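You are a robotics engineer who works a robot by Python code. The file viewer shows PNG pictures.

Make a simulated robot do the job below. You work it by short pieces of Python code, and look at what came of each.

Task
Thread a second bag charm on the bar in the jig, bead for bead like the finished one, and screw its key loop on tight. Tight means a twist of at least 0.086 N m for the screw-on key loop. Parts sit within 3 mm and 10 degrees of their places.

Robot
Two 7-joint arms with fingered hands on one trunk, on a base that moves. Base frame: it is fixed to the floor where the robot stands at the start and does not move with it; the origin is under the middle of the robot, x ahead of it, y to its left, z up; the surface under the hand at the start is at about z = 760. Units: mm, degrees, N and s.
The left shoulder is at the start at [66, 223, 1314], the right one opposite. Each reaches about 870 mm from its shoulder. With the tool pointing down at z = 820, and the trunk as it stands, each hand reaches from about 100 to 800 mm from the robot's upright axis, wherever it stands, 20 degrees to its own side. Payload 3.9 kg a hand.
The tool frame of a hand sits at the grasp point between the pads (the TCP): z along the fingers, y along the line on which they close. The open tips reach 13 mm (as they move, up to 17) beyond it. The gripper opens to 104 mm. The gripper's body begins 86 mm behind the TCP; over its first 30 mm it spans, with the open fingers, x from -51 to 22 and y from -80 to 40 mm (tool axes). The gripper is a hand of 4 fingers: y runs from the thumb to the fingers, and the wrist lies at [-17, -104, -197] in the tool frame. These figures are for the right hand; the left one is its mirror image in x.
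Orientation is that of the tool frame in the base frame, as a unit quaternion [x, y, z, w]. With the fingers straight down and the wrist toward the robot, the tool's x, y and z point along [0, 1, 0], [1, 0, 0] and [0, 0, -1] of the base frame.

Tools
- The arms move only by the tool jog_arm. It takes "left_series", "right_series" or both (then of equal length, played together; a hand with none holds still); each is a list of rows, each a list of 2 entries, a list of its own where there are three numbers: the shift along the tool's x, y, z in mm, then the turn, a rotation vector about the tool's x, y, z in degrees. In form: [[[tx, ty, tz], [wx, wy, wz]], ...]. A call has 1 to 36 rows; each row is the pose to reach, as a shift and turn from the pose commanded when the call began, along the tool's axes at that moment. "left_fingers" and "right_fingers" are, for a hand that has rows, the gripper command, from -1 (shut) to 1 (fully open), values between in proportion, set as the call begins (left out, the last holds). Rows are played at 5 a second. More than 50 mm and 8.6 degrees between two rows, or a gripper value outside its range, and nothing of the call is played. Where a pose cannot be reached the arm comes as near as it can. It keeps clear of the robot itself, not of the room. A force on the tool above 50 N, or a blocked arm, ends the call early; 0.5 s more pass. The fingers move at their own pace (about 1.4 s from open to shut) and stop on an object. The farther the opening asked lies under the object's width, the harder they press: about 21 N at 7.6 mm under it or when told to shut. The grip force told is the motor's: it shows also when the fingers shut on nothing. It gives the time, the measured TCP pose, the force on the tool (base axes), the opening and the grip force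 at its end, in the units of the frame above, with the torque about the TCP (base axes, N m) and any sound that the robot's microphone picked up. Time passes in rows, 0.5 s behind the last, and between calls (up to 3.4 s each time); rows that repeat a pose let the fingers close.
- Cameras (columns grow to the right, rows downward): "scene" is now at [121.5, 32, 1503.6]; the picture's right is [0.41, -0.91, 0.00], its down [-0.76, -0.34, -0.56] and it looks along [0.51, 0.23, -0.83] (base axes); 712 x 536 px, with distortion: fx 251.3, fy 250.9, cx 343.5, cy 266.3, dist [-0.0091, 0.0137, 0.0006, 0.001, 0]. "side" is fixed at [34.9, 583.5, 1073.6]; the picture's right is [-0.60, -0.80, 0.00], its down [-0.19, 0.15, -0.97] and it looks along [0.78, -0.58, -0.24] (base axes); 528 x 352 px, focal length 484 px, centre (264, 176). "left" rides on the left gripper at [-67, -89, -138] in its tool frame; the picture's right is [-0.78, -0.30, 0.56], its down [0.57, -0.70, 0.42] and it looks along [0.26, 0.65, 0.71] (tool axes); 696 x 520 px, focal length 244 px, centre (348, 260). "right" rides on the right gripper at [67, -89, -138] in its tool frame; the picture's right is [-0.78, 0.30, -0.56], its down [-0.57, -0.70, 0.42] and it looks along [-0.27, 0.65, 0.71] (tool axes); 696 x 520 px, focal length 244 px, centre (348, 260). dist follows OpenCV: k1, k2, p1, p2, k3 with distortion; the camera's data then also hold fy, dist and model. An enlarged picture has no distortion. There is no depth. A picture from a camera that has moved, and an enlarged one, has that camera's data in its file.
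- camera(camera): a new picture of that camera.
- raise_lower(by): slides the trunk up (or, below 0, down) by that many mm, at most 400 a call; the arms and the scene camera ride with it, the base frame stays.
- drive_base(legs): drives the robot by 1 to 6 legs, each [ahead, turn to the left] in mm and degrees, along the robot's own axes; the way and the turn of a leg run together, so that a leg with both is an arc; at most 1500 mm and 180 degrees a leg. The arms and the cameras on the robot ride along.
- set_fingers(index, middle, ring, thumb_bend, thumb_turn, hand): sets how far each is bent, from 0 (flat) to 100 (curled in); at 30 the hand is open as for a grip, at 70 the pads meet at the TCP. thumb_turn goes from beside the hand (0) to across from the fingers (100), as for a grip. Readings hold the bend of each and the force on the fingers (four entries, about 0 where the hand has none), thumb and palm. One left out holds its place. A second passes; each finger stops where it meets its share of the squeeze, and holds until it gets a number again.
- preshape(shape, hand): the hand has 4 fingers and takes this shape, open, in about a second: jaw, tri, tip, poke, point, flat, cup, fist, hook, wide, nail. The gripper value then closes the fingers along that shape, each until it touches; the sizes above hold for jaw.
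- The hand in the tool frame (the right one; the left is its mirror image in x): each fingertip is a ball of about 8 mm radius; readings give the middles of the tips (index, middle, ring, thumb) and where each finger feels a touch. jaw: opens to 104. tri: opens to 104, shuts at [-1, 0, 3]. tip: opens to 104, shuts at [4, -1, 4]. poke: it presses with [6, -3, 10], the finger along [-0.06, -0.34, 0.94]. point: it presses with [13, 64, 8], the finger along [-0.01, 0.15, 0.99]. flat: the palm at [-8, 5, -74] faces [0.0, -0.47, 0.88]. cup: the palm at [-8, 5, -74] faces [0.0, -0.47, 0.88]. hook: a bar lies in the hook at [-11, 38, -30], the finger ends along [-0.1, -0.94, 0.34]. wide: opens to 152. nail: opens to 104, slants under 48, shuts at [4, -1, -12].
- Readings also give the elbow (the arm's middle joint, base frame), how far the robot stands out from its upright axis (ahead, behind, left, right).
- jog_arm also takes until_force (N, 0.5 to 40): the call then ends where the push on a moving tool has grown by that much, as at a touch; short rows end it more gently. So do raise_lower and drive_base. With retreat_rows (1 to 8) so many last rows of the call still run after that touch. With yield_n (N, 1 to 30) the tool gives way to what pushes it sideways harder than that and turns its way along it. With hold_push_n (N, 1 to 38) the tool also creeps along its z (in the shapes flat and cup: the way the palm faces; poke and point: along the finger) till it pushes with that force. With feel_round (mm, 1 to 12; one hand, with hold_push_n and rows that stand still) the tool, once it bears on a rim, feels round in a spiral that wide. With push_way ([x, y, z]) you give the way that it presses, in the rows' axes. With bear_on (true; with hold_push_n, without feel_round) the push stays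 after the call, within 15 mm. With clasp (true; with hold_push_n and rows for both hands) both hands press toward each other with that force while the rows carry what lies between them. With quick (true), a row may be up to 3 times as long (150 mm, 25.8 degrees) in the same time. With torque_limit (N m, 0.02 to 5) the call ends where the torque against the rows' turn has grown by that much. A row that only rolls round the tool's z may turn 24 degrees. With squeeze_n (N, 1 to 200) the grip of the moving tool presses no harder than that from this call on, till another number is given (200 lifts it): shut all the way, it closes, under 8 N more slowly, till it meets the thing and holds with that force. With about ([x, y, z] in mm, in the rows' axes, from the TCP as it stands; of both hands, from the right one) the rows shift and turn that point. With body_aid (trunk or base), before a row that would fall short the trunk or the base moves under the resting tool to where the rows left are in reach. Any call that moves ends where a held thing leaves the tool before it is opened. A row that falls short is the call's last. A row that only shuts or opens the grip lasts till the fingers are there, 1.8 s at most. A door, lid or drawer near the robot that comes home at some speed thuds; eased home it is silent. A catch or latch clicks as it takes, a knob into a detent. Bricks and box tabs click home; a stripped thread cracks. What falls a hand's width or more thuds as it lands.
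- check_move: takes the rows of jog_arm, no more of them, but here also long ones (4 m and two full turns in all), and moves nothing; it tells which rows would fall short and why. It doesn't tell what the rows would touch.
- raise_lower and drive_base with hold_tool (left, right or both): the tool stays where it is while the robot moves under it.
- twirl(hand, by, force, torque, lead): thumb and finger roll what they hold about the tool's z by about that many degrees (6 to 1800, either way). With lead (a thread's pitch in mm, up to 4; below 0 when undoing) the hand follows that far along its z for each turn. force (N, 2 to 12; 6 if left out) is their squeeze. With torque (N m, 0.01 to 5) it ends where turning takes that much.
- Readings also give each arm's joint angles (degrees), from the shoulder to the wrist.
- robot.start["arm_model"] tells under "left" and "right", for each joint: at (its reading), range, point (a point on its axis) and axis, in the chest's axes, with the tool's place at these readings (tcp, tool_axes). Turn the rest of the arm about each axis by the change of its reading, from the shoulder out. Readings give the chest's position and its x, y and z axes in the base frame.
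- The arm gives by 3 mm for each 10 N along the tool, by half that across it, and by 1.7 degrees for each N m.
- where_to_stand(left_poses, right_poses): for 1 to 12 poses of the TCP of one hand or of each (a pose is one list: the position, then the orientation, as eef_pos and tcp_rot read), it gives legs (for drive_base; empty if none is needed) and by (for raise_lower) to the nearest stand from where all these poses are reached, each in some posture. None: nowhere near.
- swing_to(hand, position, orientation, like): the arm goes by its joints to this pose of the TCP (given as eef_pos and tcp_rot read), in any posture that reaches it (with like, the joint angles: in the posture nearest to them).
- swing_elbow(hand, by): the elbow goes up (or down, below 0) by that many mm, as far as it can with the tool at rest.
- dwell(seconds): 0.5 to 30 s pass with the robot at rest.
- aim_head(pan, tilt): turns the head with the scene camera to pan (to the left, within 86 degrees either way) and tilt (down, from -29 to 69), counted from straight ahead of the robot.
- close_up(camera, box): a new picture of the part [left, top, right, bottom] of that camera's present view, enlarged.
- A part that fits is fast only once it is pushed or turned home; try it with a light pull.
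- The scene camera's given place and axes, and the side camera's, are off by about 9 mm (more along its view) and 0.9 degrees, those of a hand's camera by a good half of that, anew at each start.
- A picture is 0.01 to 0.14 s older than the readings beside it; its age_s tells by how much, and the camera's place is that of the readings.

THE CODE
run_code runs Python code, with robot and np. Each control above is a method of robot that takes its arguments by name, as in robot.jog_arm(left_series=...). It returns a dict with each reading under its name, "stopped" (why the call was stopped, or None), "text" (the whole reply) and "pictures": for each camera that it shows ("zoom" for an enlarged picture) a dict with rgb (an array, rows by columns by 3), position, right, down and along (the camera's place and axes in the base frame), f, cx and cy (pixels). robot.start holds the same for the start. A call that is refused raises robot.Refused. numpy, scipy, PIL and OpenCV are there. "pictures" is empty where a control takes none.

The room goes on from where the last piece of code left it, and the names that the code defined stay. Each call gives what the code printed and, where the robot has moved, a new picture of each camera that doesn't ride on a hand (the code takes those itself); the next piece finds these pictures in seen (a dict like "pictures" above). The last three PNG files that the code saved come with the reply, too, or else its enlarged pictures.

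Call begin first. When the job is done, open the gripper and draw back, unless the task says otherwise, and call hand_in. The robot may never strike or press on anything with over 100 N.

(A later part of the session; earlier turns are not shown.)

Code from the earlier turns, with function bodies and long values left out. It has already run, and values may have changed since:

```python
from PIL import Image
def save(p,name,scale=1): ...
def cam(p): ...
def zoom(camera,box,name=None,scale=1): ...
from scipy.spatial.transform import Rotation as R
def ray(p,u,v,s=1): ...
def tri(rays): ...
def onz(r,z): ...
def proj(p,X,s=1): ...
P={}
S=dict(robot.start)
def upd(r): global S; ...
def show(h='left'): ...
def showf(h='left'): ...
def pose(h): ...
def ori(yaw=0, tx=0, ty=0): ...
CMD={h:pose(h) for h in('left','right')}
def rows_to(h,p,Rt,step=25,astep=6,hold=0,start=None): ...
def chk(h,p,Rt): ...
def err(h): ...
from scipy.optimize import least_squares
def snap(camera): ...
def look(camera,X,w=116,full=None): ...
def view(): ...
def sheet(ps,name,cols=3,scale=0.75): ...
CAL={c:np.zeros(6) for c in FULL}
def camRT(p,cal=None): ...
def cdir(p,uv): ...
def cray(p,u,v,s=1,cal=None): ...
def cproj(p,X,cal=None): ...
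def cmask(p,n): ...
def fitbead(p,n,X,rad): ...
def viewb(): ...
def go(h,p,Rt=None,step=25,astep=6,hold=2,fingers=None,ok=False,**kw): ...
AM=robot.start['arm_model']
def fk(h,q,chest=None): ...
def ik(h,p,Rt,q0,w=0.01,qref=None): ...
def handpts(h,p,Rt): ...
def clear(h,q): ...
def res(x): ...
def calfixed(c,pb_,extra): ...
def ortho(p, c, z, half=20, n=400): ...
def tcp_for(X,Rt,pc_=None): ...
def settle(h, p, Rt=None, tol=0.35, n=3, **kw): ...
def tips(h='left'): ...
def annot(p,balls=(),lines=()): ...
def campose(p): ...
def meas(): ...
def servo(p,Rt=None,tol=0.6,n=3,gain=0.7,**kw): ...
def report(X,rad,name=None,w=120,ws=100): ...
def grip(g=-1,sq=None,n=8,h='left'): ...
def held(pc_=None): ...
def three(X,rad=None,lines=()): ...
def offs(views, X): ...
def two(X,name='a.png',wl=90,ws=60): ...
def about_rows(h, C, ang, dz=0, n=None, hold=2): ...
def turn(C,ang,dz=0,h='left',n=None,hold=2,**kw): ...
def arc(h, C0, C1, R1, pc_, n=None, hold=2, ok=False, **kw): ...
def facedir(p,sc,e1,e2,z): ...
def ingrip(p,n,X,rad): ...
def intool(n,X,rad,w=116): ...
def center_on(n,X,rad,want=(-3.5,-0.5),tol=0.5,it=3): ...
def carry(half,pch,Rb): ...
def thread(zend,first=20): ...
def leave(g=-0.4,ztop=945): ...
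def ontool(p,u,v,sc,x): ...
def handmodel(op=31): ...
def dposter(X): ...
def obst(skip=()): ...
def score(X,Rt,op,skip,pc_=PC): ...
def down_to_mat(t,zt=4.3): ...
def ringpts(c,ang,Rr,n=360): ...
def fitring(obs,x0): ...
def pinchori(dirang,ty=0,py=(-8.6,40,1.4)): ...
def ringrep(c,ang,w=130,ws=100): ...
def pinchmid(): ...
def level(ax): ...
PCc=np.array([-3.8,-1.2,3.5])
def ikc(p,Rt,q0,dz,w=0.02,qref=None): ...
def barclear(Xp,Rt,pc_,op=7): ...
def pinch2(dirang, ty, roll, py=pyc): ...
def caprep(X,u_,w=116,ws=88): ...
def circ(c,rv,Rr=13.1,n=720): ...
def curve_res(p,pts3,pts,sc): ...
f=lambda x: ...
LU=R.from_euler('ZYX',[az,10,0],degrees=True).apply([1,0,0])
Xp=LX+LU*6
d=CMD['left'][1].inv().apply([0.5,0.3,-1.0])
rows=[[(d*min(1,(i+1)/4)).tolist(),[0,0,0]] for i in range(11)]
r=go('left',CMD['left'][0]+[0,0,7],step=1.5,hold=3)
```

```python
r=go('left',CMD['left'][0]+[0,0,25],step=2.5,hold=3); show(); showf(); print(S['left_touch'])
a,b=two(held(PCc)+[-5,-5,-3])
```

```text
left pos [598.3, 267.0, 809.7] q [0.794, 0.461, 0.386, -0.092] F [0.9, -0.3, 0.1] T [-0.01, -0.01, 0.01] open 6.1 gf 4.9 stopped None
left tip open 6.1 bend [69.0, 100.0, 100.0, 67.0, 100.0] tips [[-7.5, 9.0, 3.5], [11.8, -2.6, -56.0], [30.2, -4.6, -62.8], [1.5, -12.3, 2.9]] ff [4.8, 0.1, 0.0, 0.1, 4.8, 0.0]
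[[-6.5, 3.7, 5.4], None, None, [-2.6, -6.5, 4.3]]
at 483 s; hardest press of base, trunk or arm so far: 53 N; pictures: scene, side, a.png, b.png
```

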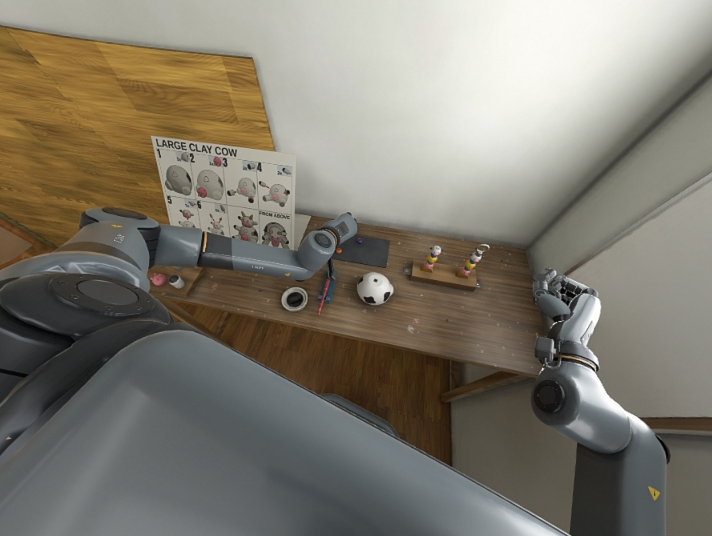

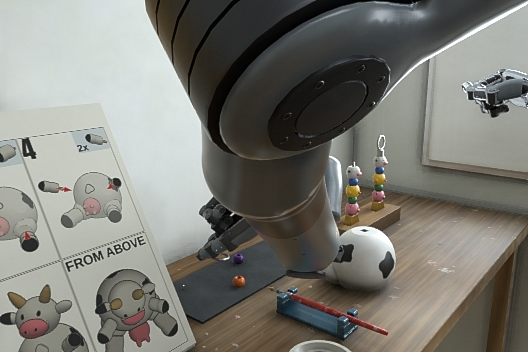

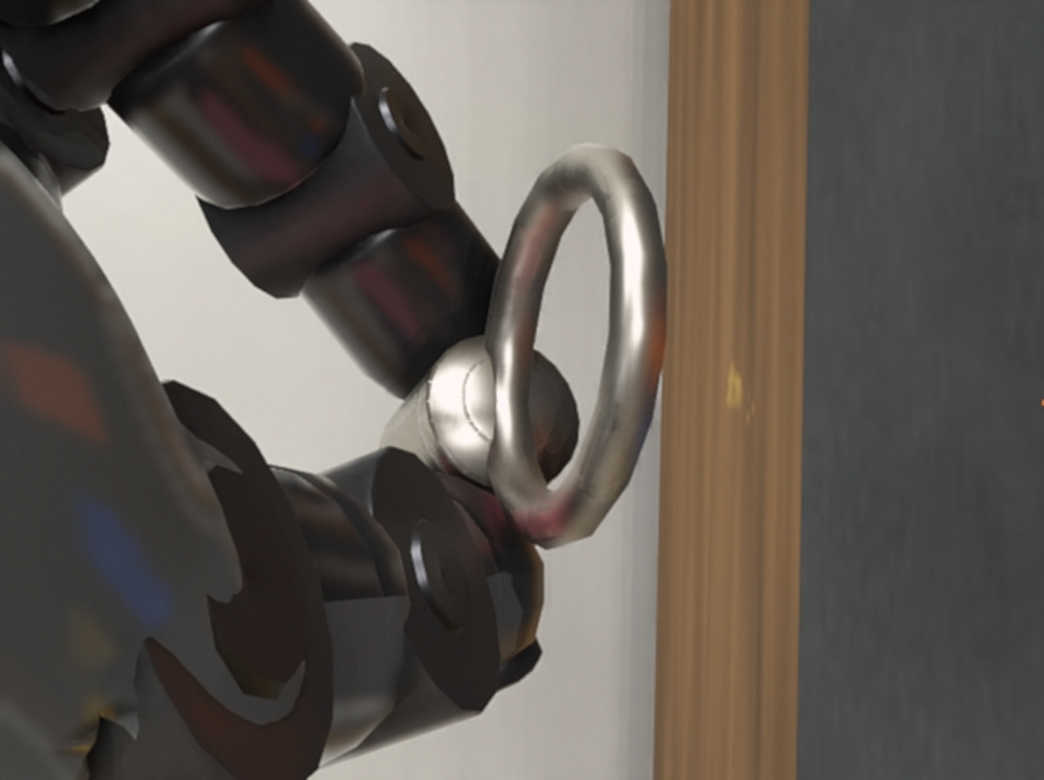

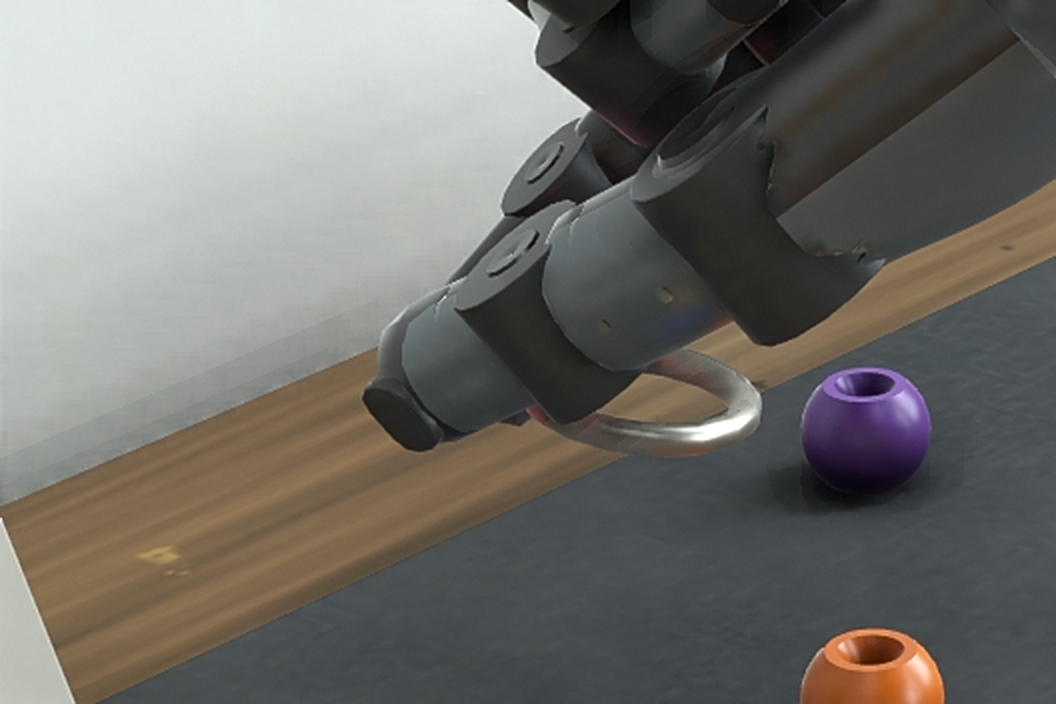

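```python
def loopgeo(x):
    B=x[:3]; Rl=R.from_rotvec(x[3:6]); return B,Rl   # local z: cap->ring, local x: in ring plane
def fitloop(ringobs,ptobs,B0,Rl0,axpts=(),HC=25.8):
    t=np.linspace(0,2*np.pi,721)
    loc=np.c_[13.1*np.cos(t),0*t,HC+13.1*np.sin(t)]
    rr=[cray(p,u,v,s) for p,s,L in ringobs for u,v in L]; pr=[(cray(p,u,v,s),h) for p,s,u,v,h in ptobs]
    def f(x):
        B=x[:3]; Rl=R.from_rotvec(x[3:6])*Rl0; W=B+Rl.apply(loc); res=[]
        for o,d in rr:
            e=np.linalg.norm(np.cross(W-o,d),axis=1); i=e.argmin(); tg=W[(i+1)%720]-W[i-1 if i else 719]; n=np.cross(tg,d); n/=np.linalg.norm(n); res.append((W[i]-o)@n)
        for (o,d),h in pr: res+=list(np.cross(B+Rl.apply([0,0,h])-o,d)*1.5)
        for X,w in axpts: res+=list(np.cross(X-B,Rl.apply([0,0,1]))*w)
        return np.array(res)
    s=least_squares(f,np.r_[B0,0,0,0],diff_step=None,x_scale=[1,1,1,.05,.05,.05]); print('res',np.round(s.fun,2))
    return s.x[:3],R.from_rotvec(s.x[3:6])*Rl0
def looplines(B,Rl,HC=25.8):
    t=np.linspace(0,2*np.pi,41); L=[]
    for loc in (np.c_[13.1*np.cos(t),0*t,HC+13.1*np.sin(t)],np.c_[6.65*np.cos(t),6.65*np.sin(t),0*t],np.c_[6.65*np.cos(t),6.65*np.sin(t),0*t+11]):
        W=B+Rl.apply(loc); L+=list(zip(W[:-1],W[1:]))
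    return L+[(B-Rl.apply([0,0,5]),B+Rl.apply([0,0,42]))]
def drawloop(a,b,B,Rl):
    L=looplines(B,Rl)
    Image.fromarray(annot(a,[],L)).resize((1044,780),Image.LANCZOS).save('a.png'); Image.fromarray(annot(b,[],L)).resize((1056,704),Image.LANCZOS).save('b.png')
hp,hr=campose(a)
xr=np.cross(LU,[0,0,1]); xr/=np.linalg.norm(xr); Rl0=R.from_matrix(np.array([xr,np.cross(LU,xr),LU/np.linalg.norm(LU)]).T)
tm=hp+hr.apply((np.array(S['left_touch'][0])+np.array(S['left_touch'][3]))/2)
B,Rl=fitloop([(a,1.5,[(592,170),(545,205),(522,280),(510,350),(512,420),(522,480),(548,520),(585,500),(615,430),(635,340),(637,260),(622,195)]),(b,2,[(650,362),(700,368),(738,390),(745,412),(720,432),(670,440),(610,433),(560,416)])],[(a,1.5,503,411,11)],tm-LU*6,Rl0,[(tm,0.3)])
u=Rl.apply([0,0,1]); print(B,u,'tool',hr.inv().apply(B-hp),hr.inv().apply(u),'pinch height',(tm-B)@u, 'ring x in tool',hr.inv().apply(Rl.apply([1,0,0])))
drawloop(a,b,B,Rl)
```

```text
res [-0.17  0.55  0.24  0.23 -0.1  -0.18 -0.21 -0.29 -0.42 -0.26 -0.21 -0.25 -0.9  -0.11 -0.03  0.18  0.38  0.41  0.19  0.01 -0.01  0.01 -0.03  0.19 -0.25  0.08]
[604.06 271.58 803.97] [-0.75 -0.64 -0.14] tool [-1.69  0.05  8.72] [-0.73 -0.28 -0.63] pinch height 4.91333621404665 ring x in tool [ 0.37 -0.93 -0.02]
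at 483 s; hardest press of base, trunk or arm so far: 53 N; pictures: a.png, b.png
```

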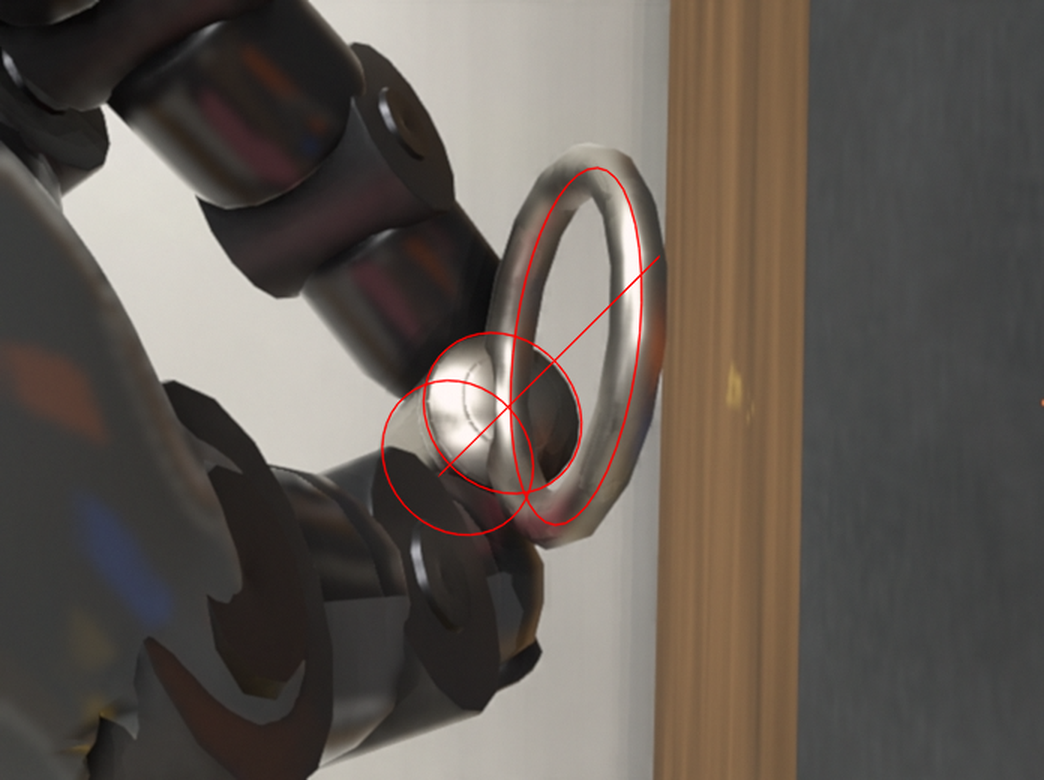

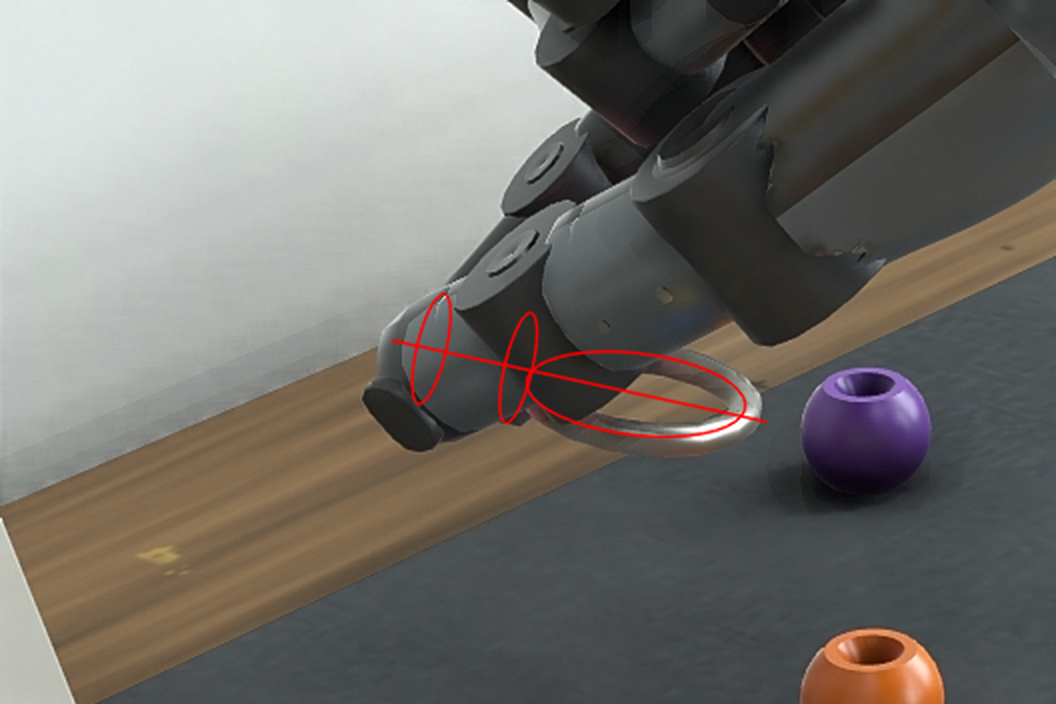

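```python
Bt=hr.inv().apply(B-hp); Ut=hr.inv().apply(u); RLt=hr.inv()*Rl
def Rv(d,Ut_=None):
    z=np.array(Ut if Ut_ is None else Ut_,float); z/=np.linalg.norm(z); y=np.array([-9,21.3,0.6]); y-=z*(y@z); y/=np.linalg.norm(y)
    T=np.array([y,np.cross(z,y),z]).T   # tool-frame vectors that go to base (dir, dir+90, up)
    return R.from_euler('z',d,degrees=True)*R.from_matrix(T.T)
q=np.array(S['left_joint angles'])
print(AM['left']['range'])
for dz in(-100,0):
  q=np.array(S['left_joint angles'])
  for d in(-60,-45,-30,-15,0,15,30,45,60,75,90):
    Rt=Rv(d); Xb=np.array([585,-19.4,896.]); p=tcp_for(Xb,Rt,Bt)
    q,e,pts=ikc(p,Rt,q,dz)
    print(dz,d,barclear(Xb,Rt,Bt),'err %.1f'%e,np.round(q),'elbow',np.round(pts[3]),'wrist',np.round(pts[5]))
```

```text
[[-66.0, 170.0], [-23.0, 147.0], [-147.0, 147.0], [2.0, 144.0], [-164.0, 164.0], [-115.0, 115.0], [-172.0, 172.0]]
-100 -60 {'wall': 15, 'charm': 59, 'own': 3.5} err 0.0 [ 47.  14. -22.  63.  77. -84.   8.] elbow [ 316.  248. 1045.] wrist [ 654.  148. 1040.]
-100 -45 {'wall': 57, 'charm': 66, 'own': 3.5} err 0.0 [ 36.  16. -21.  80.  67. -77.  24.] elbow [ 275.  269. 1005.] wrist [ 608.  160. 1040.]
-100 -30 {'wall': 75, 'charm': 70, 'own': 3.5} err 0.0 [ 27.  15. -20.  92.  54. -72.  40.] elbow [234. 273. 975.] wrist [ 561.  160. 1040.]
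-100 -15 {'wall': 89, 'charm': 73, 'own': 3.5} err 0.0 [ 19.  11. -22. 101.  37. -68.  55.] elbow [195. 260. 951.] wrist [ 515.  147. 1040.]
-100 0 {'wall': 104, 'charm': 77, 'own': 3.5} err 0.0 [ 12.   5. -24. 106.  17. -66.  70.] elbow [160. 233. 936.] wrist [ 474.  124. 1040.]
-100 15 {'wall': 121, 'charm': 77, 'own': 3.5} err 0.0 [  7.  -2. -28. 106.  -4. -65.  85.] elbow [131. 200. 929.] wrist [ 441.   90. 1040.]
-100 30 {'wall': 132, 'charm': 73, 'own': 3.5} err 0.0 [  4.  -8. -31. 104. -23. -66. 101.] elbow [112. 168. 931.] wrist [ 418.   49. 1040.]
-100 45 {'wall': 141, 'charm': 69, 'own': 3.5} err 0.0 [  3. -13. -34.  98. -40. -70. 119.] elbow [108. 142. 936.] wrist [ 406.    4. 1040.]
-100 60 {'wall': 148, 'charm': 66, 'own': 3.5} err 0.0 [  6. -16. -36.  90. -50. -78. 136.] elbow [122. 125. 944.] wrist [ 406.  -44. 1040.]
-100 75 {'wall': 151, 'charm': 64, 'own': 3.5} err 0.0 [ 16. -16. -39.  81. -50. -92. 154.] elbow [159. 121. 955.] wrist [ 418.  -89. 1040.]
-100 90 {'wall': 154, 'charm': 59, 'own': 3.5} err 14.5 [  24.  -16.  -41.   73.  -43. -104.  165.] elbow [194. 115. 971.] wrist [ 438. -115. 1047.]
0 -60 {'wall': 15, 'charm': 59, 'own': 3.5} err 0.1 [ 52.   6. -18.  36.  73. -78. -11.] elbow [ 325.  203. 1156.] wrist [ 654.  148. 1040.]
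0 -45 {'wall': 57, 'charm': 66, 'own': 3.5} err 0.0 [ 35.   8. -17.  63.  62. -72.   9.] elbow [ 268.  233. 1093.] wrist [ 608.  160. 1040.]
0 -30 {'wall': 75, 'charm': 70, 'own': 3.5} err 0.0 [ 24.   6. -16.  78.  50. -66.  25.] elbow [ 218.  233. 1060.] wrist [ 561.  160. 1040.]
0 -15 {'wall': 89, 'charm': 73, 'own': 3.5} err 0.0 [ 14.   1. -16.  87.  33. -60.  39.] elbow [ 171.  214. 1040.] wrist [ 515.  147. 1040.]
0 0 {'wall': 104, 'charm': 77, 'own': 3.5} err 0.0 [  6.  -7. -16.  92.  14. -55.  53.] elbow [ 130.  178. 1032.] wrist [ 474.  124. 1040.]
0 15 {'wall': 121, 'charm': 77, 'own': 3.5} err 0.0 [ -0. -16. -17.  92.  -8. -49.  68.] elbow [  97.  135. 1037.] wrist [ 441.   90. 1040.]
0 30 {'wall': 132, 'charm': 73, 'own': 3.5} err 0.0 [ -3. -16. -24.  89. -30. -46.  97.] elbow [  83.  132. 1037.] wrist [ 418.   49. 1040.]
0 45 {'wall': 141, 'charm': 69, 'own': 3.5} err 0.0 [ -2. -16. -29.  83. -48. -52. 125.] elbow [  86.  130. 1038.] wrist [ 406.    4. 1040.]
0 60 {'wall': 148, 'charm': 66, 'own': 3.5} err 0.0 [  3. -16. -33.  76. -56. -65. 147.] elbow [ 108.  127. 1041.] wrist [ 406.  -44. 1040.]
0 75 {'wall': 151, 'charm': 64, 'own': 3.5} err 0.6 [ 12. -16. -38.  67. -53. -80. 165.] elbow [ 147.  122. 1051.] wrist [ 418.  -88. 1040.]
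0 90 {'wall': 154, 'charm': 59, 'own': 3.5} err 35.6 [ 17. -16. -38.  66. -45. -90. 165.] elbow [ 167.  120. 1058.] wrist [ 437.  -92. 1063.]
at 483 s; hardest press of base, trunk or arm so far: 53 N; pictures: none, as the robot has not moved
```

```python
def pathcheck(C0,R0_,C1,R1,pc_,op=7,n=12):
    H=handmodel(op); w=(R0_.inv()*R1).as_rotvec(); out={}
    for i in range(n+1):
        rt=R0_*R.from_rotvec(w*i/n); X=C0+(C1-C0)*i/n; W=tcp_for(X,rt,pc_)+rt.apply(H[:,:3]); r=H[:,3]
        c={'poster':(dposter(W)-r).min(),'wall':((W-[652,412,0])@np.array([-0.974,-0.226,0])-r).min(),'ball':(np.linalg.norm(W-[455,97,800],axis=1)-48-r).min(),'z':(W[:,2]-r).min()}
        c.update({k:v for k,v in barclear(X,rt,pc_,op).items() if k!='wall'})
        for k in c: out[k]=round(float(min(out.get(k,1e9),c[k])),1)
    return out
C0=CMD['left'][0]+CMD['left'][1].apply(Bt); R1=CMD['left'][1]
Ca=np.array([592,225,860.]); Cm=np.array([588,190,880.])
print(pathcheck(C0,R1,Ca,R1,Bt)); print(pathcheck(Ca,R1,Cm,Rv(0),Bt)); print(pathcheck(Cm,Rv(0),np.array([585,100,925.]),Rv(0),Bt));print(pathcheck(np.array([585,100,925.]),Rv(0),np.array([585,-19.4,925.]),Rv(0),Bt))
print(np.degrees((R1.inv()*Rv(0)).magnitude()))
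go('left',tcp_for(Ca,R1,Bt),R1,step=8); show(); print(S['left_touch'],S['left_joint angles'])
chk('left',tcp_for(Cm,Rv(0),Bt),Rv(0))
```

```text
{'poster': 102.1, 'wall': 67.2, 'ball': 40.6, 'z': 795.8, 'charm': 246.0, 'own': 153.8}
{'poster': 59.3, 'wall': 53.7, 'ball': 47.9, 'z': 852.4, 'charm': 246.0, 'own': 153.8}
{'poster': 59.3, 'wall': 53.7, 'ball': 110.2, 'z': 863.3, 'charm': 196.0, 'own': 107.1}
{'poster': 153.1, 'wall': 77.0, 'ball': 117.1, 'z': 908.3, 'charm': 77.0, 'own': 32.4}
108.80428482751284
left pos [589.1, 221.3, 867.2] q [0.793, 0.461, 0.387, -0.092] F [-0.9, 0.0, 0.0] T [-0.01, 0.01, 0.03] open 6.1 gf 5.2 stopped None
[[-6.8, 3.4, 6.2], None, None, [-3.6, -7.3, 4.7]] [34.4, 63.5, -74.3, 110.7, -21.6, -57.6, 56.3]
every row is in reach
left fingertips at the last pose, as now bent (base frame): [[599.0, 193.0, 885.0], [579.0, 247.0, 912.0], [569.0, 263.0, 903.0], [576.0, 192.0, 886.0]]
at 486 s; hardest press of base, trunk or arm so far: 53 N; pictures: scene, side
```

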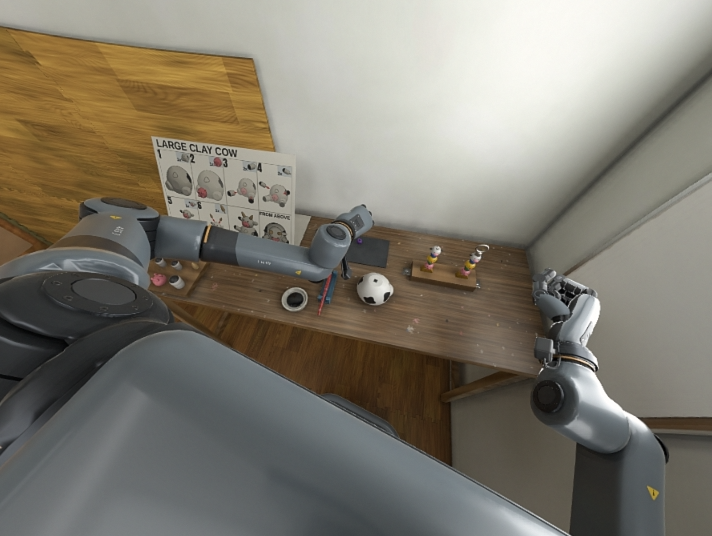

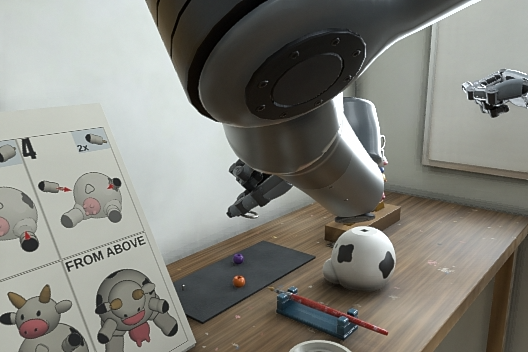

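```python
Cm=np.array([588,160,880.]); w=(R1.inv()*Rv(0)).as_rotvec(); Rh=R1*R.from_rotvec(w/2)
print(pathcheck(Ca,R1,Cm,Rv(0),Bt))
arc('left',None,(Ca+Cm)/2,Rh,Bt,n=16,hold=1); show(); print(S['left_touch'],S['left_joint angles'],S['left_elbow'])
arc('left',None,Cm,Rv(0),Bt,n=16,hold=3); show(); showf(); print(S['left_touch'],S['left_joint angles'],S['left_elbow'])
a,b=two(Cm+[0,0,18])
hp,hr=campose(a); drawloop(a,b,hp+hr.apply(Bt),hr*RLt)
```

```text
{'poster': 85.5, 'wall': 60.5, 'ball': 47.9, 'z': 852.4, 'charm': 246.0, 'own': 153.8}
left pos [590.5, 195.6, 880.0] q [0.725, 0.683, 0.018, 0.091] F [-1.4, 0.0, -0.1] T [-0.01, -0.01, 0.01] open 4.6 gf 3.0 stopped None
[[-6.8, 4.8, 5.9], None, None, [-2.6, -7.3, 6.5]] [31.3, 66.5, -58.1, 114.6, 18.1, -47.2, 74.6] [203.0, 464.4, 1115.9]
left pos [587.7, 168.3, 884.8] q [0.494, 0.754, -0.351, 0.254] F [0.8, 0.4, -0.3] T [0.0, -0.02, 0.02] open 4.8 gf 3.1 stopped None
left tip open 4.8 bend [68.0, 97.0, 99.0, 67.0, 100.0] tips [[-8.0, 9.2, 5.0], [10.8, -4.1, -51.8], [30.1, -6.2, -59.8], [2.0, -11.5, 2.1]] ff [3.2, 0.0, 0.1, 0.1, 3.2, 0.0]
[[-7.4, 4.3, 6.1], None, None, [-3.5, -7.0, 4.9]] [25.5, 67.5, -49.5, 110.6, 53.5, -28.1, 90.9] [181.2, 473.9, 1110.7]
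at 493 s; hardest press of base, trunk or arm so far: 53 N; pictures: scene, side, a.png, b.png
```

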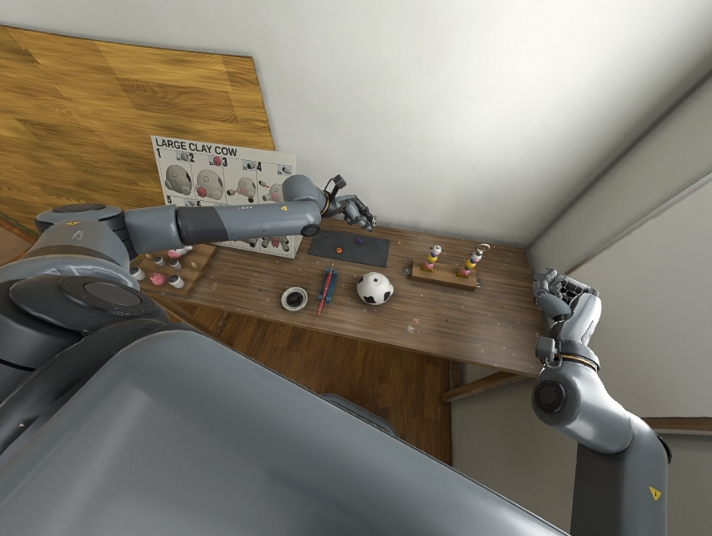

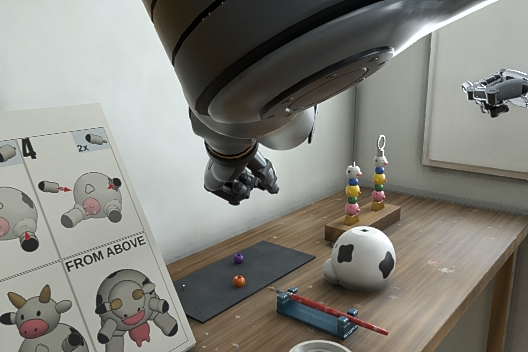

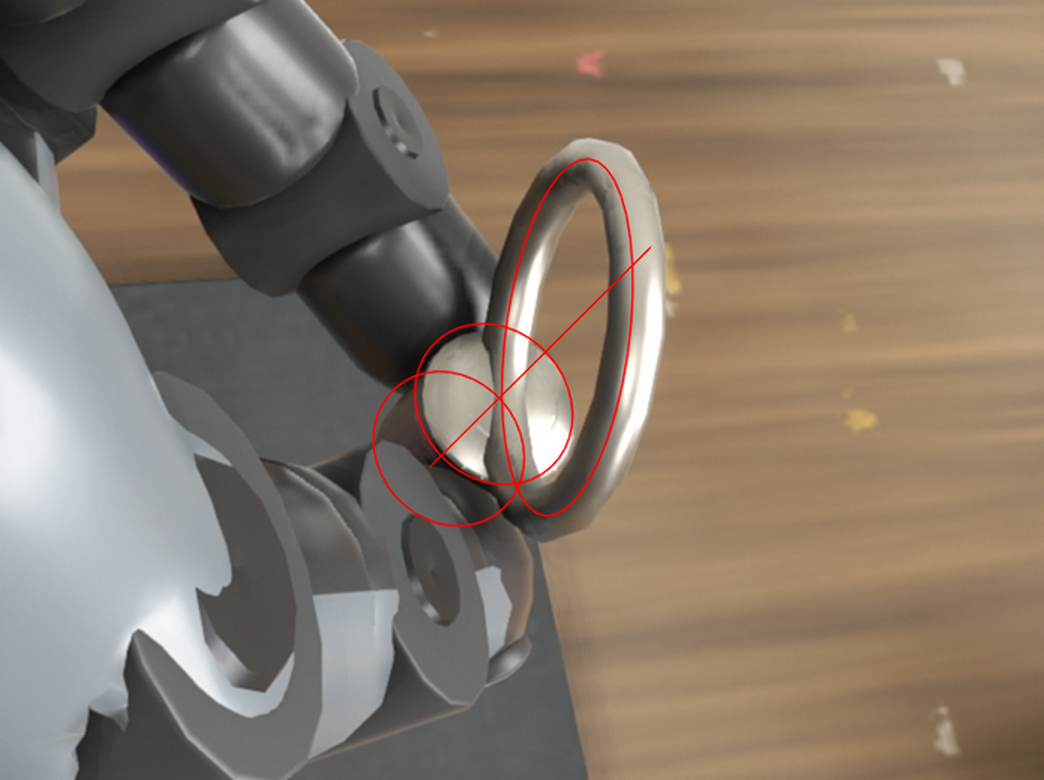

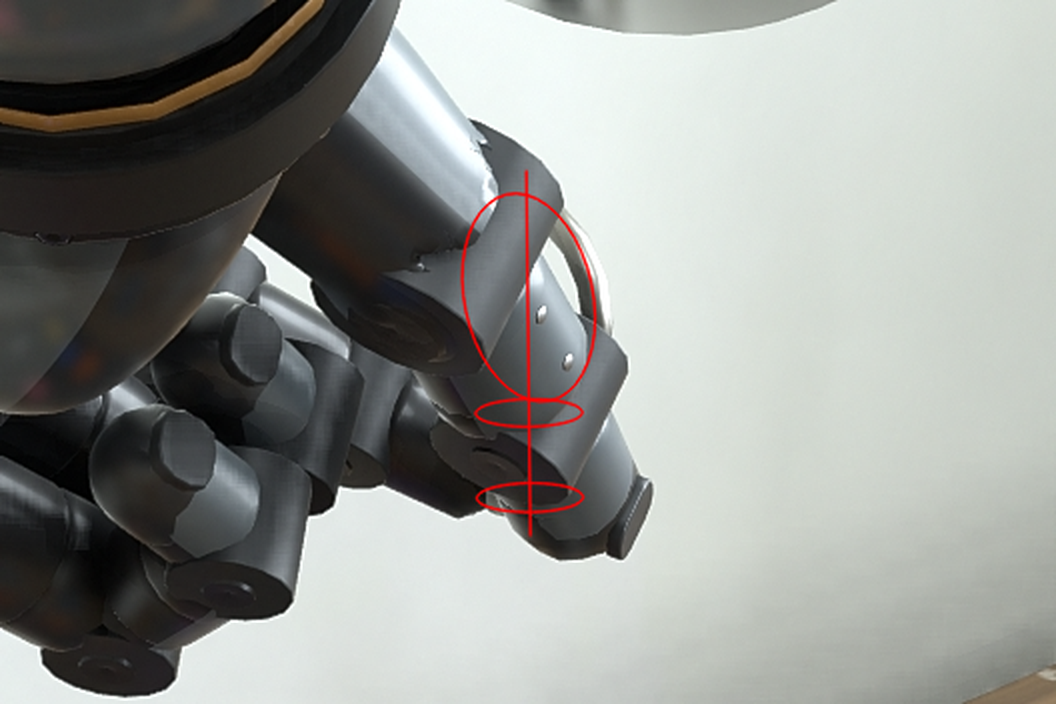

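```python
f=snap('right'); save(f,'c.png',1.3); print(f['position'],f['along'],proj(f,P['tip']))
a2=look('right',P['tip'],116,f); save(a2,'a.png',1.5)
b2=look('side',P['tip'],88); save(b2,'b.png',2)
print(CAL.keys() if hasattr(CAL,'keys') else CAL)
```

```text
[ 339.3 -171.3 1063. ] [ 0.95 -0.2  -0.23] [190.11 429.45]
dict_keys(['left', 'right', 'side', 'scene'])
at 493 s; hardest press of base, trunk or arm so far: 53 N; pictures: c.png, a.png, b.png
```

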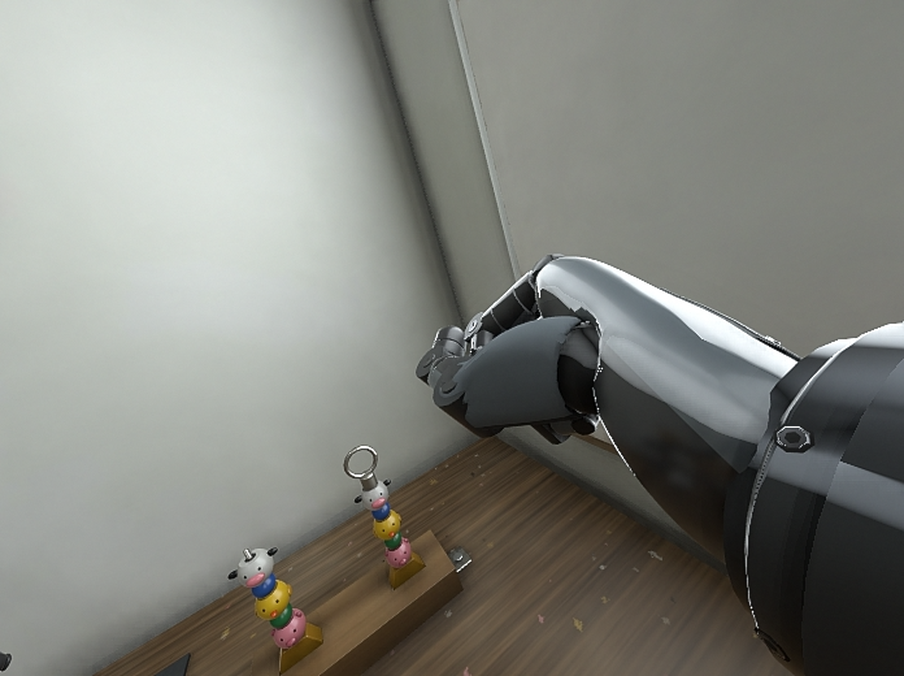

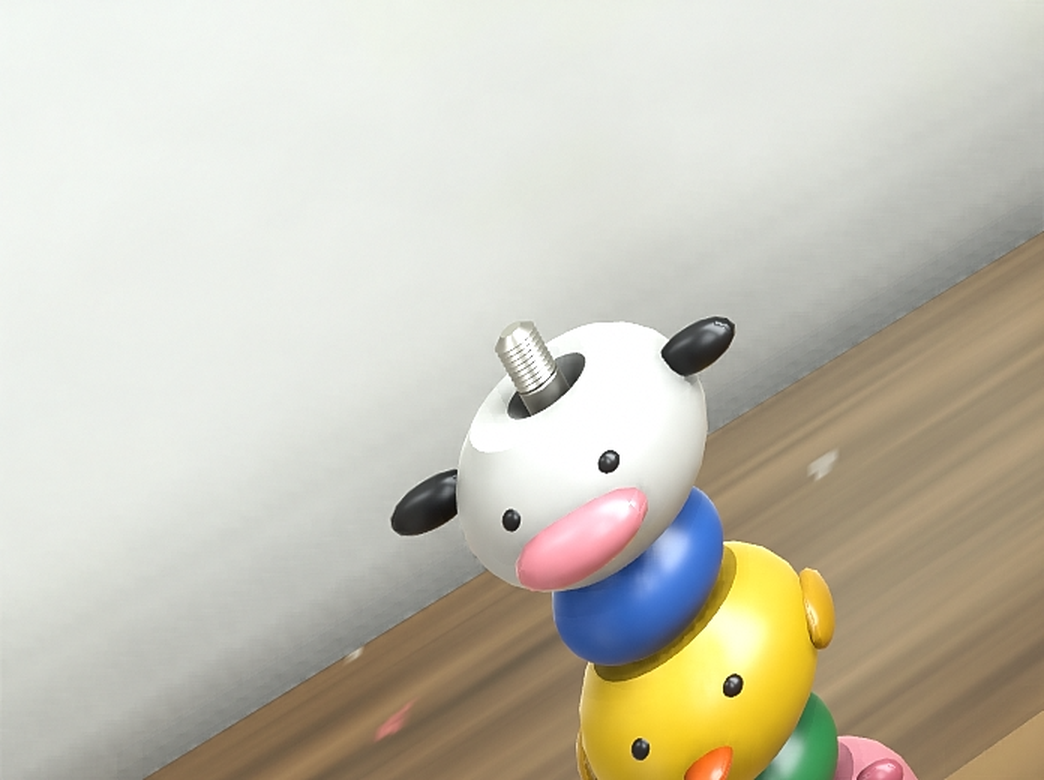

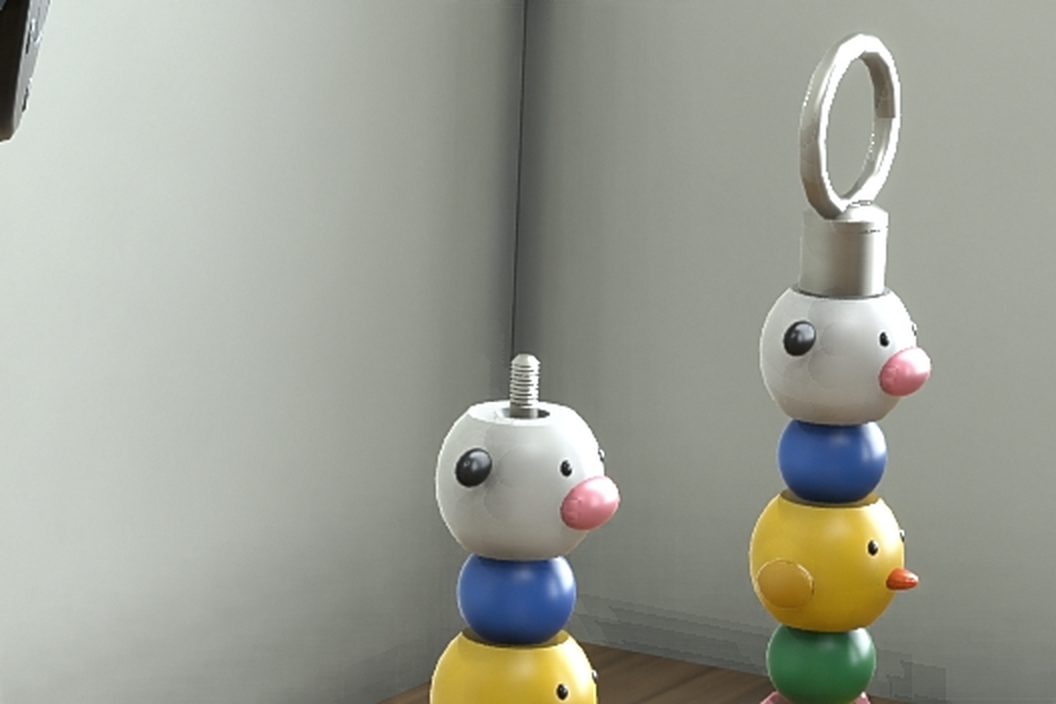

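```python
rt1=cray(a2,517,326,1.5); rt2=cray(b2,526,357,2); TIP,e=tri([rt1,rt2]); print(TIP,e)
refR,refS=a2,b2
arc('left',None,np.array([586,100,925.]),Rv(-8),Bt,n=10,hold=0)
arc('left',None,np.array([585,-19.4,925.]),Rv(-15),Bt,n=14,hold=1); show(); print(S['left_touch'],S['left_joint angles'],S['left_elbow'])
arc('left',None,np.array([585,-19.4,912.]),Rv(-15),Bt,n=5,hold=3); show(); showf()
def three(X,wr=116):
    a=look('left',X,116); b=look('side',X,88); c=look('right',X,wr); return a,b,c
def draw3(a,b,c,B=None,Rl=None,ex=()):
    L=(looplines(B,Rl) if B is not None else [])+list(ex)
    for p,n,s in((a,'a.png',1.5),(b,'b.png',2),(c,'c.png',1.5)):
        im=Image.fromarray(annot(p,[],L)); im.resize((int(im.width*s),int(im.height*s)),Image.LANCZOS).save(n)
a,b,c=three(np.array([585,-19.4,918.]))
draw3(a,b,c)
```

```text
[587.28 -20.17 900.69] [3.23, 3.23]
left pos [586.0, -11.6, 930.1] q [0.588, 0.684, -0.38, 0.206] F [1.1, 0.4, -0.4] T [-0.02, 0.0, 0.01] open 4.7 gf 2.8 stopped None
[[-7.4, 4.5, 6.6], None, None, [-2.7, -7.3, 5.6]] [42.3, 48.5, -56.9, 107.4, 53.2, -40.7, 88.8] [269.5, 401.3, 1084.5]
left pos [586.8, -13.8, 916.0] q [0.588, 0.684, -0.38, 0.206] F [-0.3, 0.0, 0.1] T [0.01, 0.0, -0.01] open 4.7 gf 3.3 stopped None
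left tip open 4.7 bend [68.0, 97.0, 99.0, 67.0, 100.0] tips [[-8.0, 9.2, 5.0], [10.8, -4.1, -51.8], [30.1, -6.2, -59.8], [2.0, -11.5, 2.1]] ff [3.2, 0.1, 0.0, 0.0, 3.1, 0.1]
at 501 s; hardest press of base, trunk or arm so far: 53 N; pictures: scene, side, a.png, b.png, c.png
```

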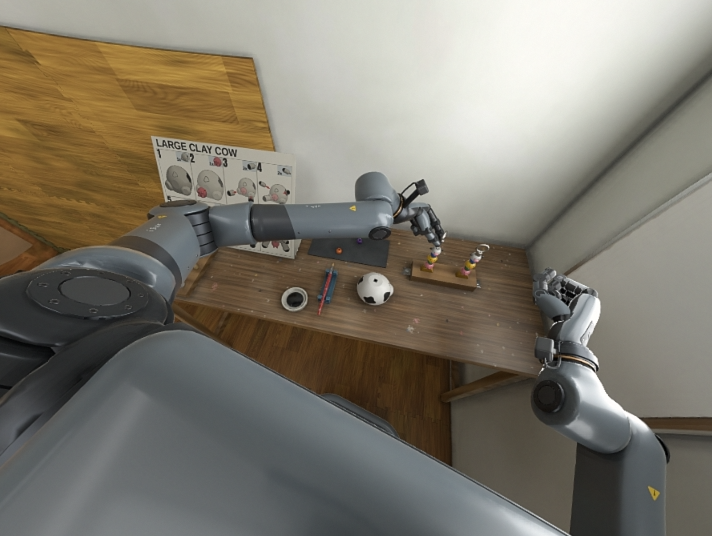

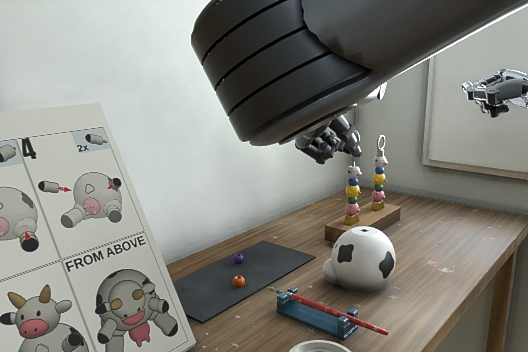

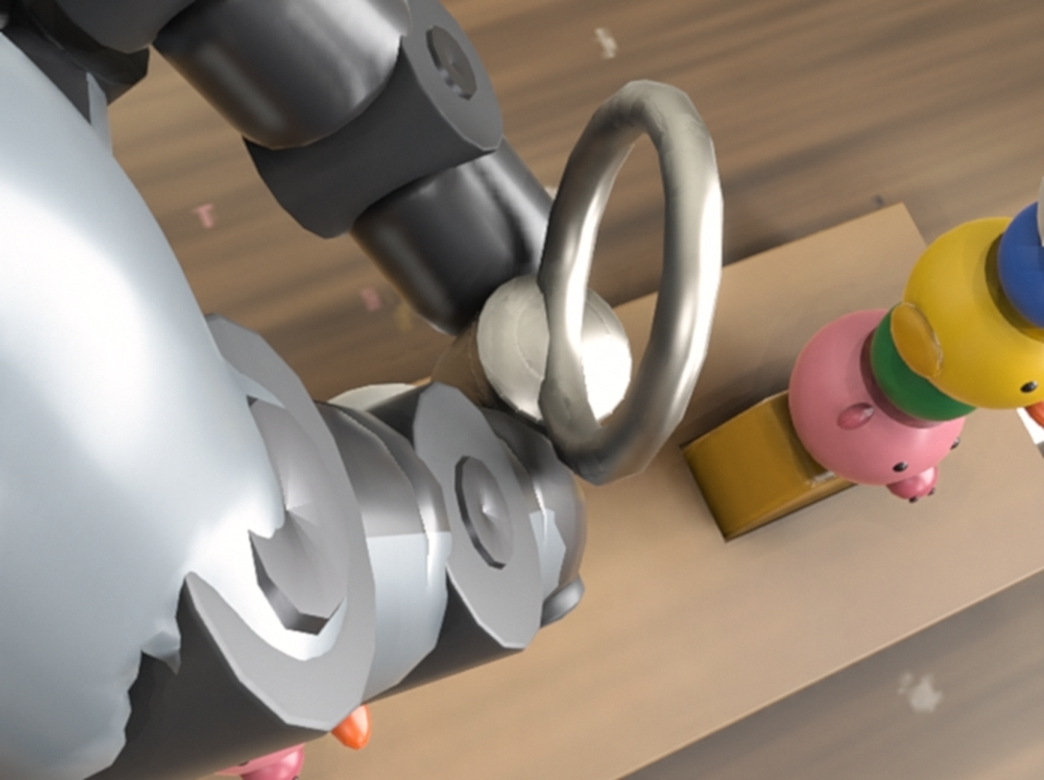

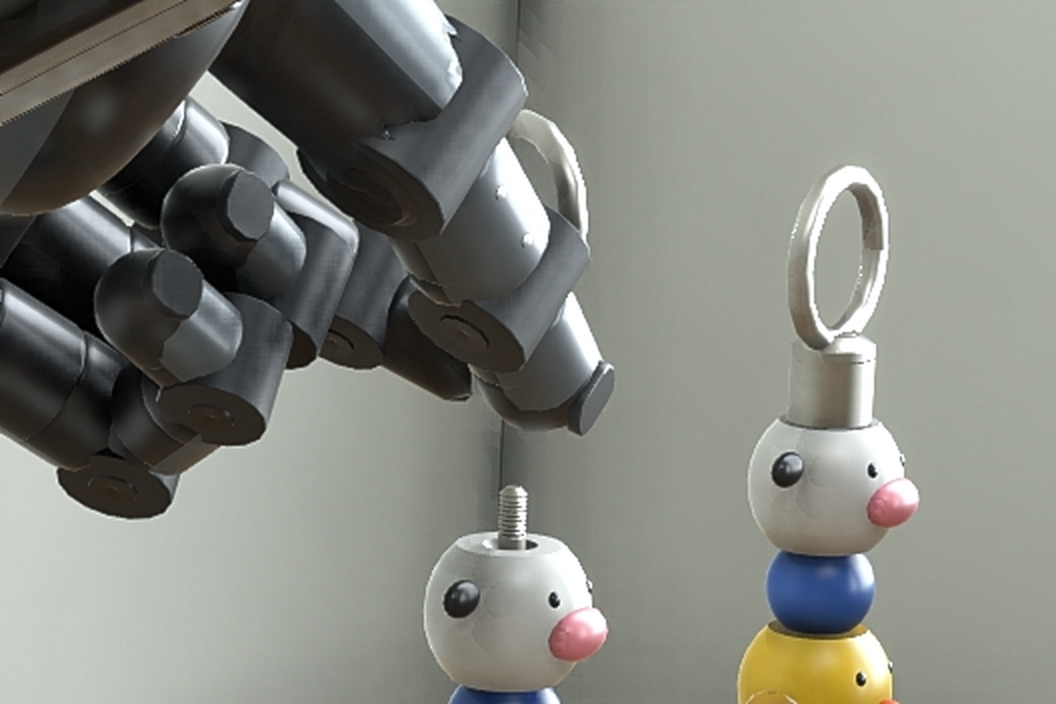

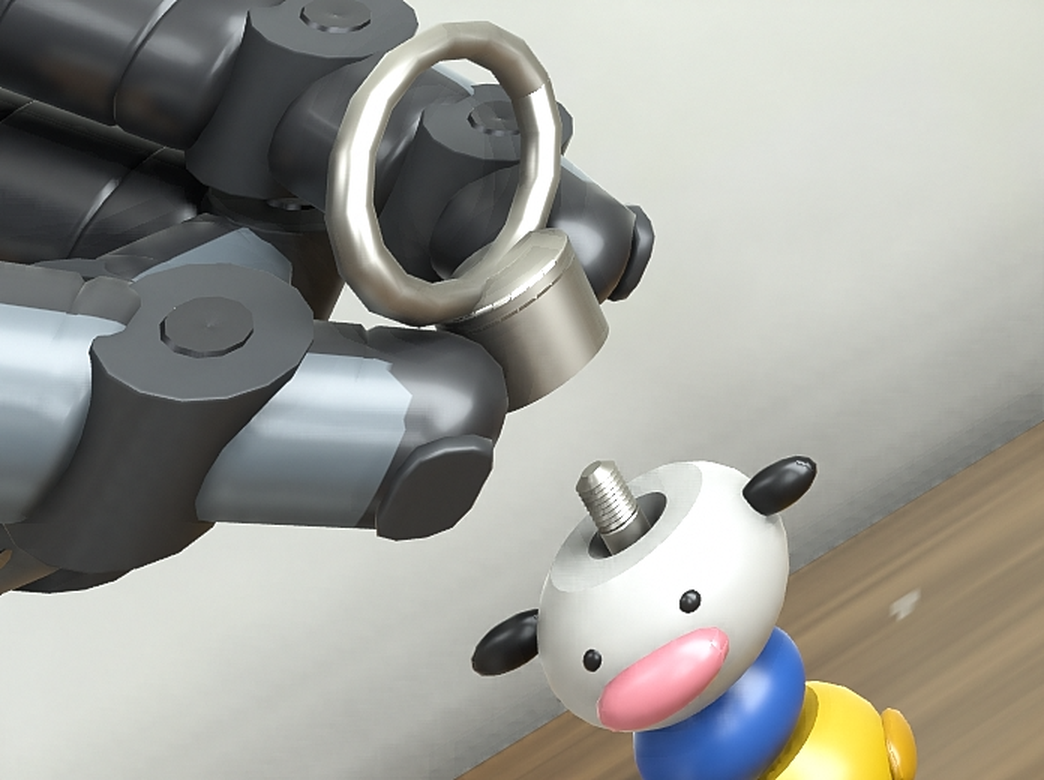

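```python
def anchor(p,u,v,s,X):
    # turn the picture's axes a little so that pixel (u,v) looks at X
    o,d=cray(p,u,v,s); t=(X-o)/np.linalg.norm(X-o); ax=np.cross(d,t); Rr=R.from_rotvec(ax)
    for k in('right','down','along'): p[k]=Rr.apply(np.array(p[k],float))
    return np.degrees(np.linalg.norm(ax))
def fitloop2(ringobs,ptobs,edgeobs,B0,Rl0,HC=25.8,rimobs=()):
    t=np.linspace(0,2*np.pi,721); loc=np.c_[13.1*np.cos(t),0*t,HC+13.1*np.sin(t)]; rim=np.c_[6.65*np.cos(t),6.65*np.sin(t),0*t]
    mk=lambda obs:[(cray(p,u,v,s),p['cam']=='left') for p,s,L in obs for u,v in L]
    rr=mk(ringobs); er=mk(edgeobs); mr=mk(rimobs); pr=[(cray(p,u,v,s),h,p['cam']=='left') for p,s,u,v,h in ptobs]
    def f(x):
        B=x[:3]; Rl=R.from_rotvec(x[3:6])*Rl0; res=[]; ax=Rl.apply([0,0,1])
        for obs,lc in((rr,loc),(mr,rim)):
            W=B+Rl.apply(lc)
            for (o,d),lf in obs:
                o=o+x[6:9]*lf; e=np.linalg.norm(np.cross(W-o,d),axis=1); i=e.argmin(); tg=W[(i+1)%720]-W[i-1 if i else 719]; n=np.cross(tg,d); n/=np.linalg.norm(n); res.append((W[i]-o)@n)
        for (o,d),h,lf in pr: res+=list(np.cross(B+ax*h-o-x[6:9]*lf,d)*1.5)
        for (o,d),lf in er:
            n=np.cross(ax,d); n/=np.linalg.norm(n); res.append(1.5*(abs((B-o-x[6:9]*lf)@n)-6.65))
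        return np.r_[res,x[6:9]*0.25]
    s=least_squares(f,np.r_[B0,0,0,0,0,0,0],x_scale=[1,1,1,.05,.05,.05,1,1,1]); print('res',np.round(s.fun,2),'left cam shift',s.x[6:9])
    Rl=R.from_rotvec(s.x[3:6])*Rl0; print('B',s.x[:3],'axis',Rl.apply([0,0,1]).round(4).tolist(),'tilt',np.degrees(np.arccos(Rl.apply([0,0,1])[2])))
    return s.x[:3],Rl,s.x[6:9]
print(anchor(c,598,466,1.5,P['tip']),anchor(b,512,489,2,P['tip']))
hp,hr=campose(a)
B,Rl,sh=fitloop2([(c,1.5,[(470,38),(420,52),(375,100),(352,170),(355,235),(385,288),(425,305),(530,205),(545,145),(535,85),(505,50)]),(a,1.5,[(648,104),(605,135),(578,200),(565,270),(562,340),(565,410),(592,460),(630,445),(668,390),(688,300),(693,220),(682,140)]),(b,2,[(530,125),(555,150),(572,200),(574,225)])],[(a,1.5,555,352,11)],[(c,1.5,[(576,252),(606,318)])],hp+hr.apply(Bt),hr*RLt,rimobs=[(c,1.5,[(520,409),(565,383),(598,351)])])
print(hp+hr.apply(Bt),(hr*RLt).apply([0,0,1]))
draw3(a,b,c,B,Rl,ex=[(P['tip'],P['barbot'])])
```

```text
1.0994187988636048 0.01929943538331312
res [ 0.22  0.33  0.16  0.12  0.07  0.05  0.05  0.33 -0.25 -0.4  -0.07  0.01  0.18  0.05 -0.15 -0.27  0.19  0.53 -0.06  0.12 -0.19 -0.27 -0.16 -0.19 -0.13  0.12
  0.28 -0.22 -0.24 -0.35 -0.54 -0.23 -0.06 -0.21 -0.2  -0.1   0.06 -0.01] left cam shift [-0.41  0.23 -0.03]
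B [585.22 -19.45 912.2 ] axis [0.0531, -0.0384, 0.9979] tilt 3.7555028223623386
[586.47 -19.09 914.37] [-0.  0.  1.]
at 501 s; hardest press of base, trunk or arm so far: 53 N; pictures: a.png, b.png, c.png
```

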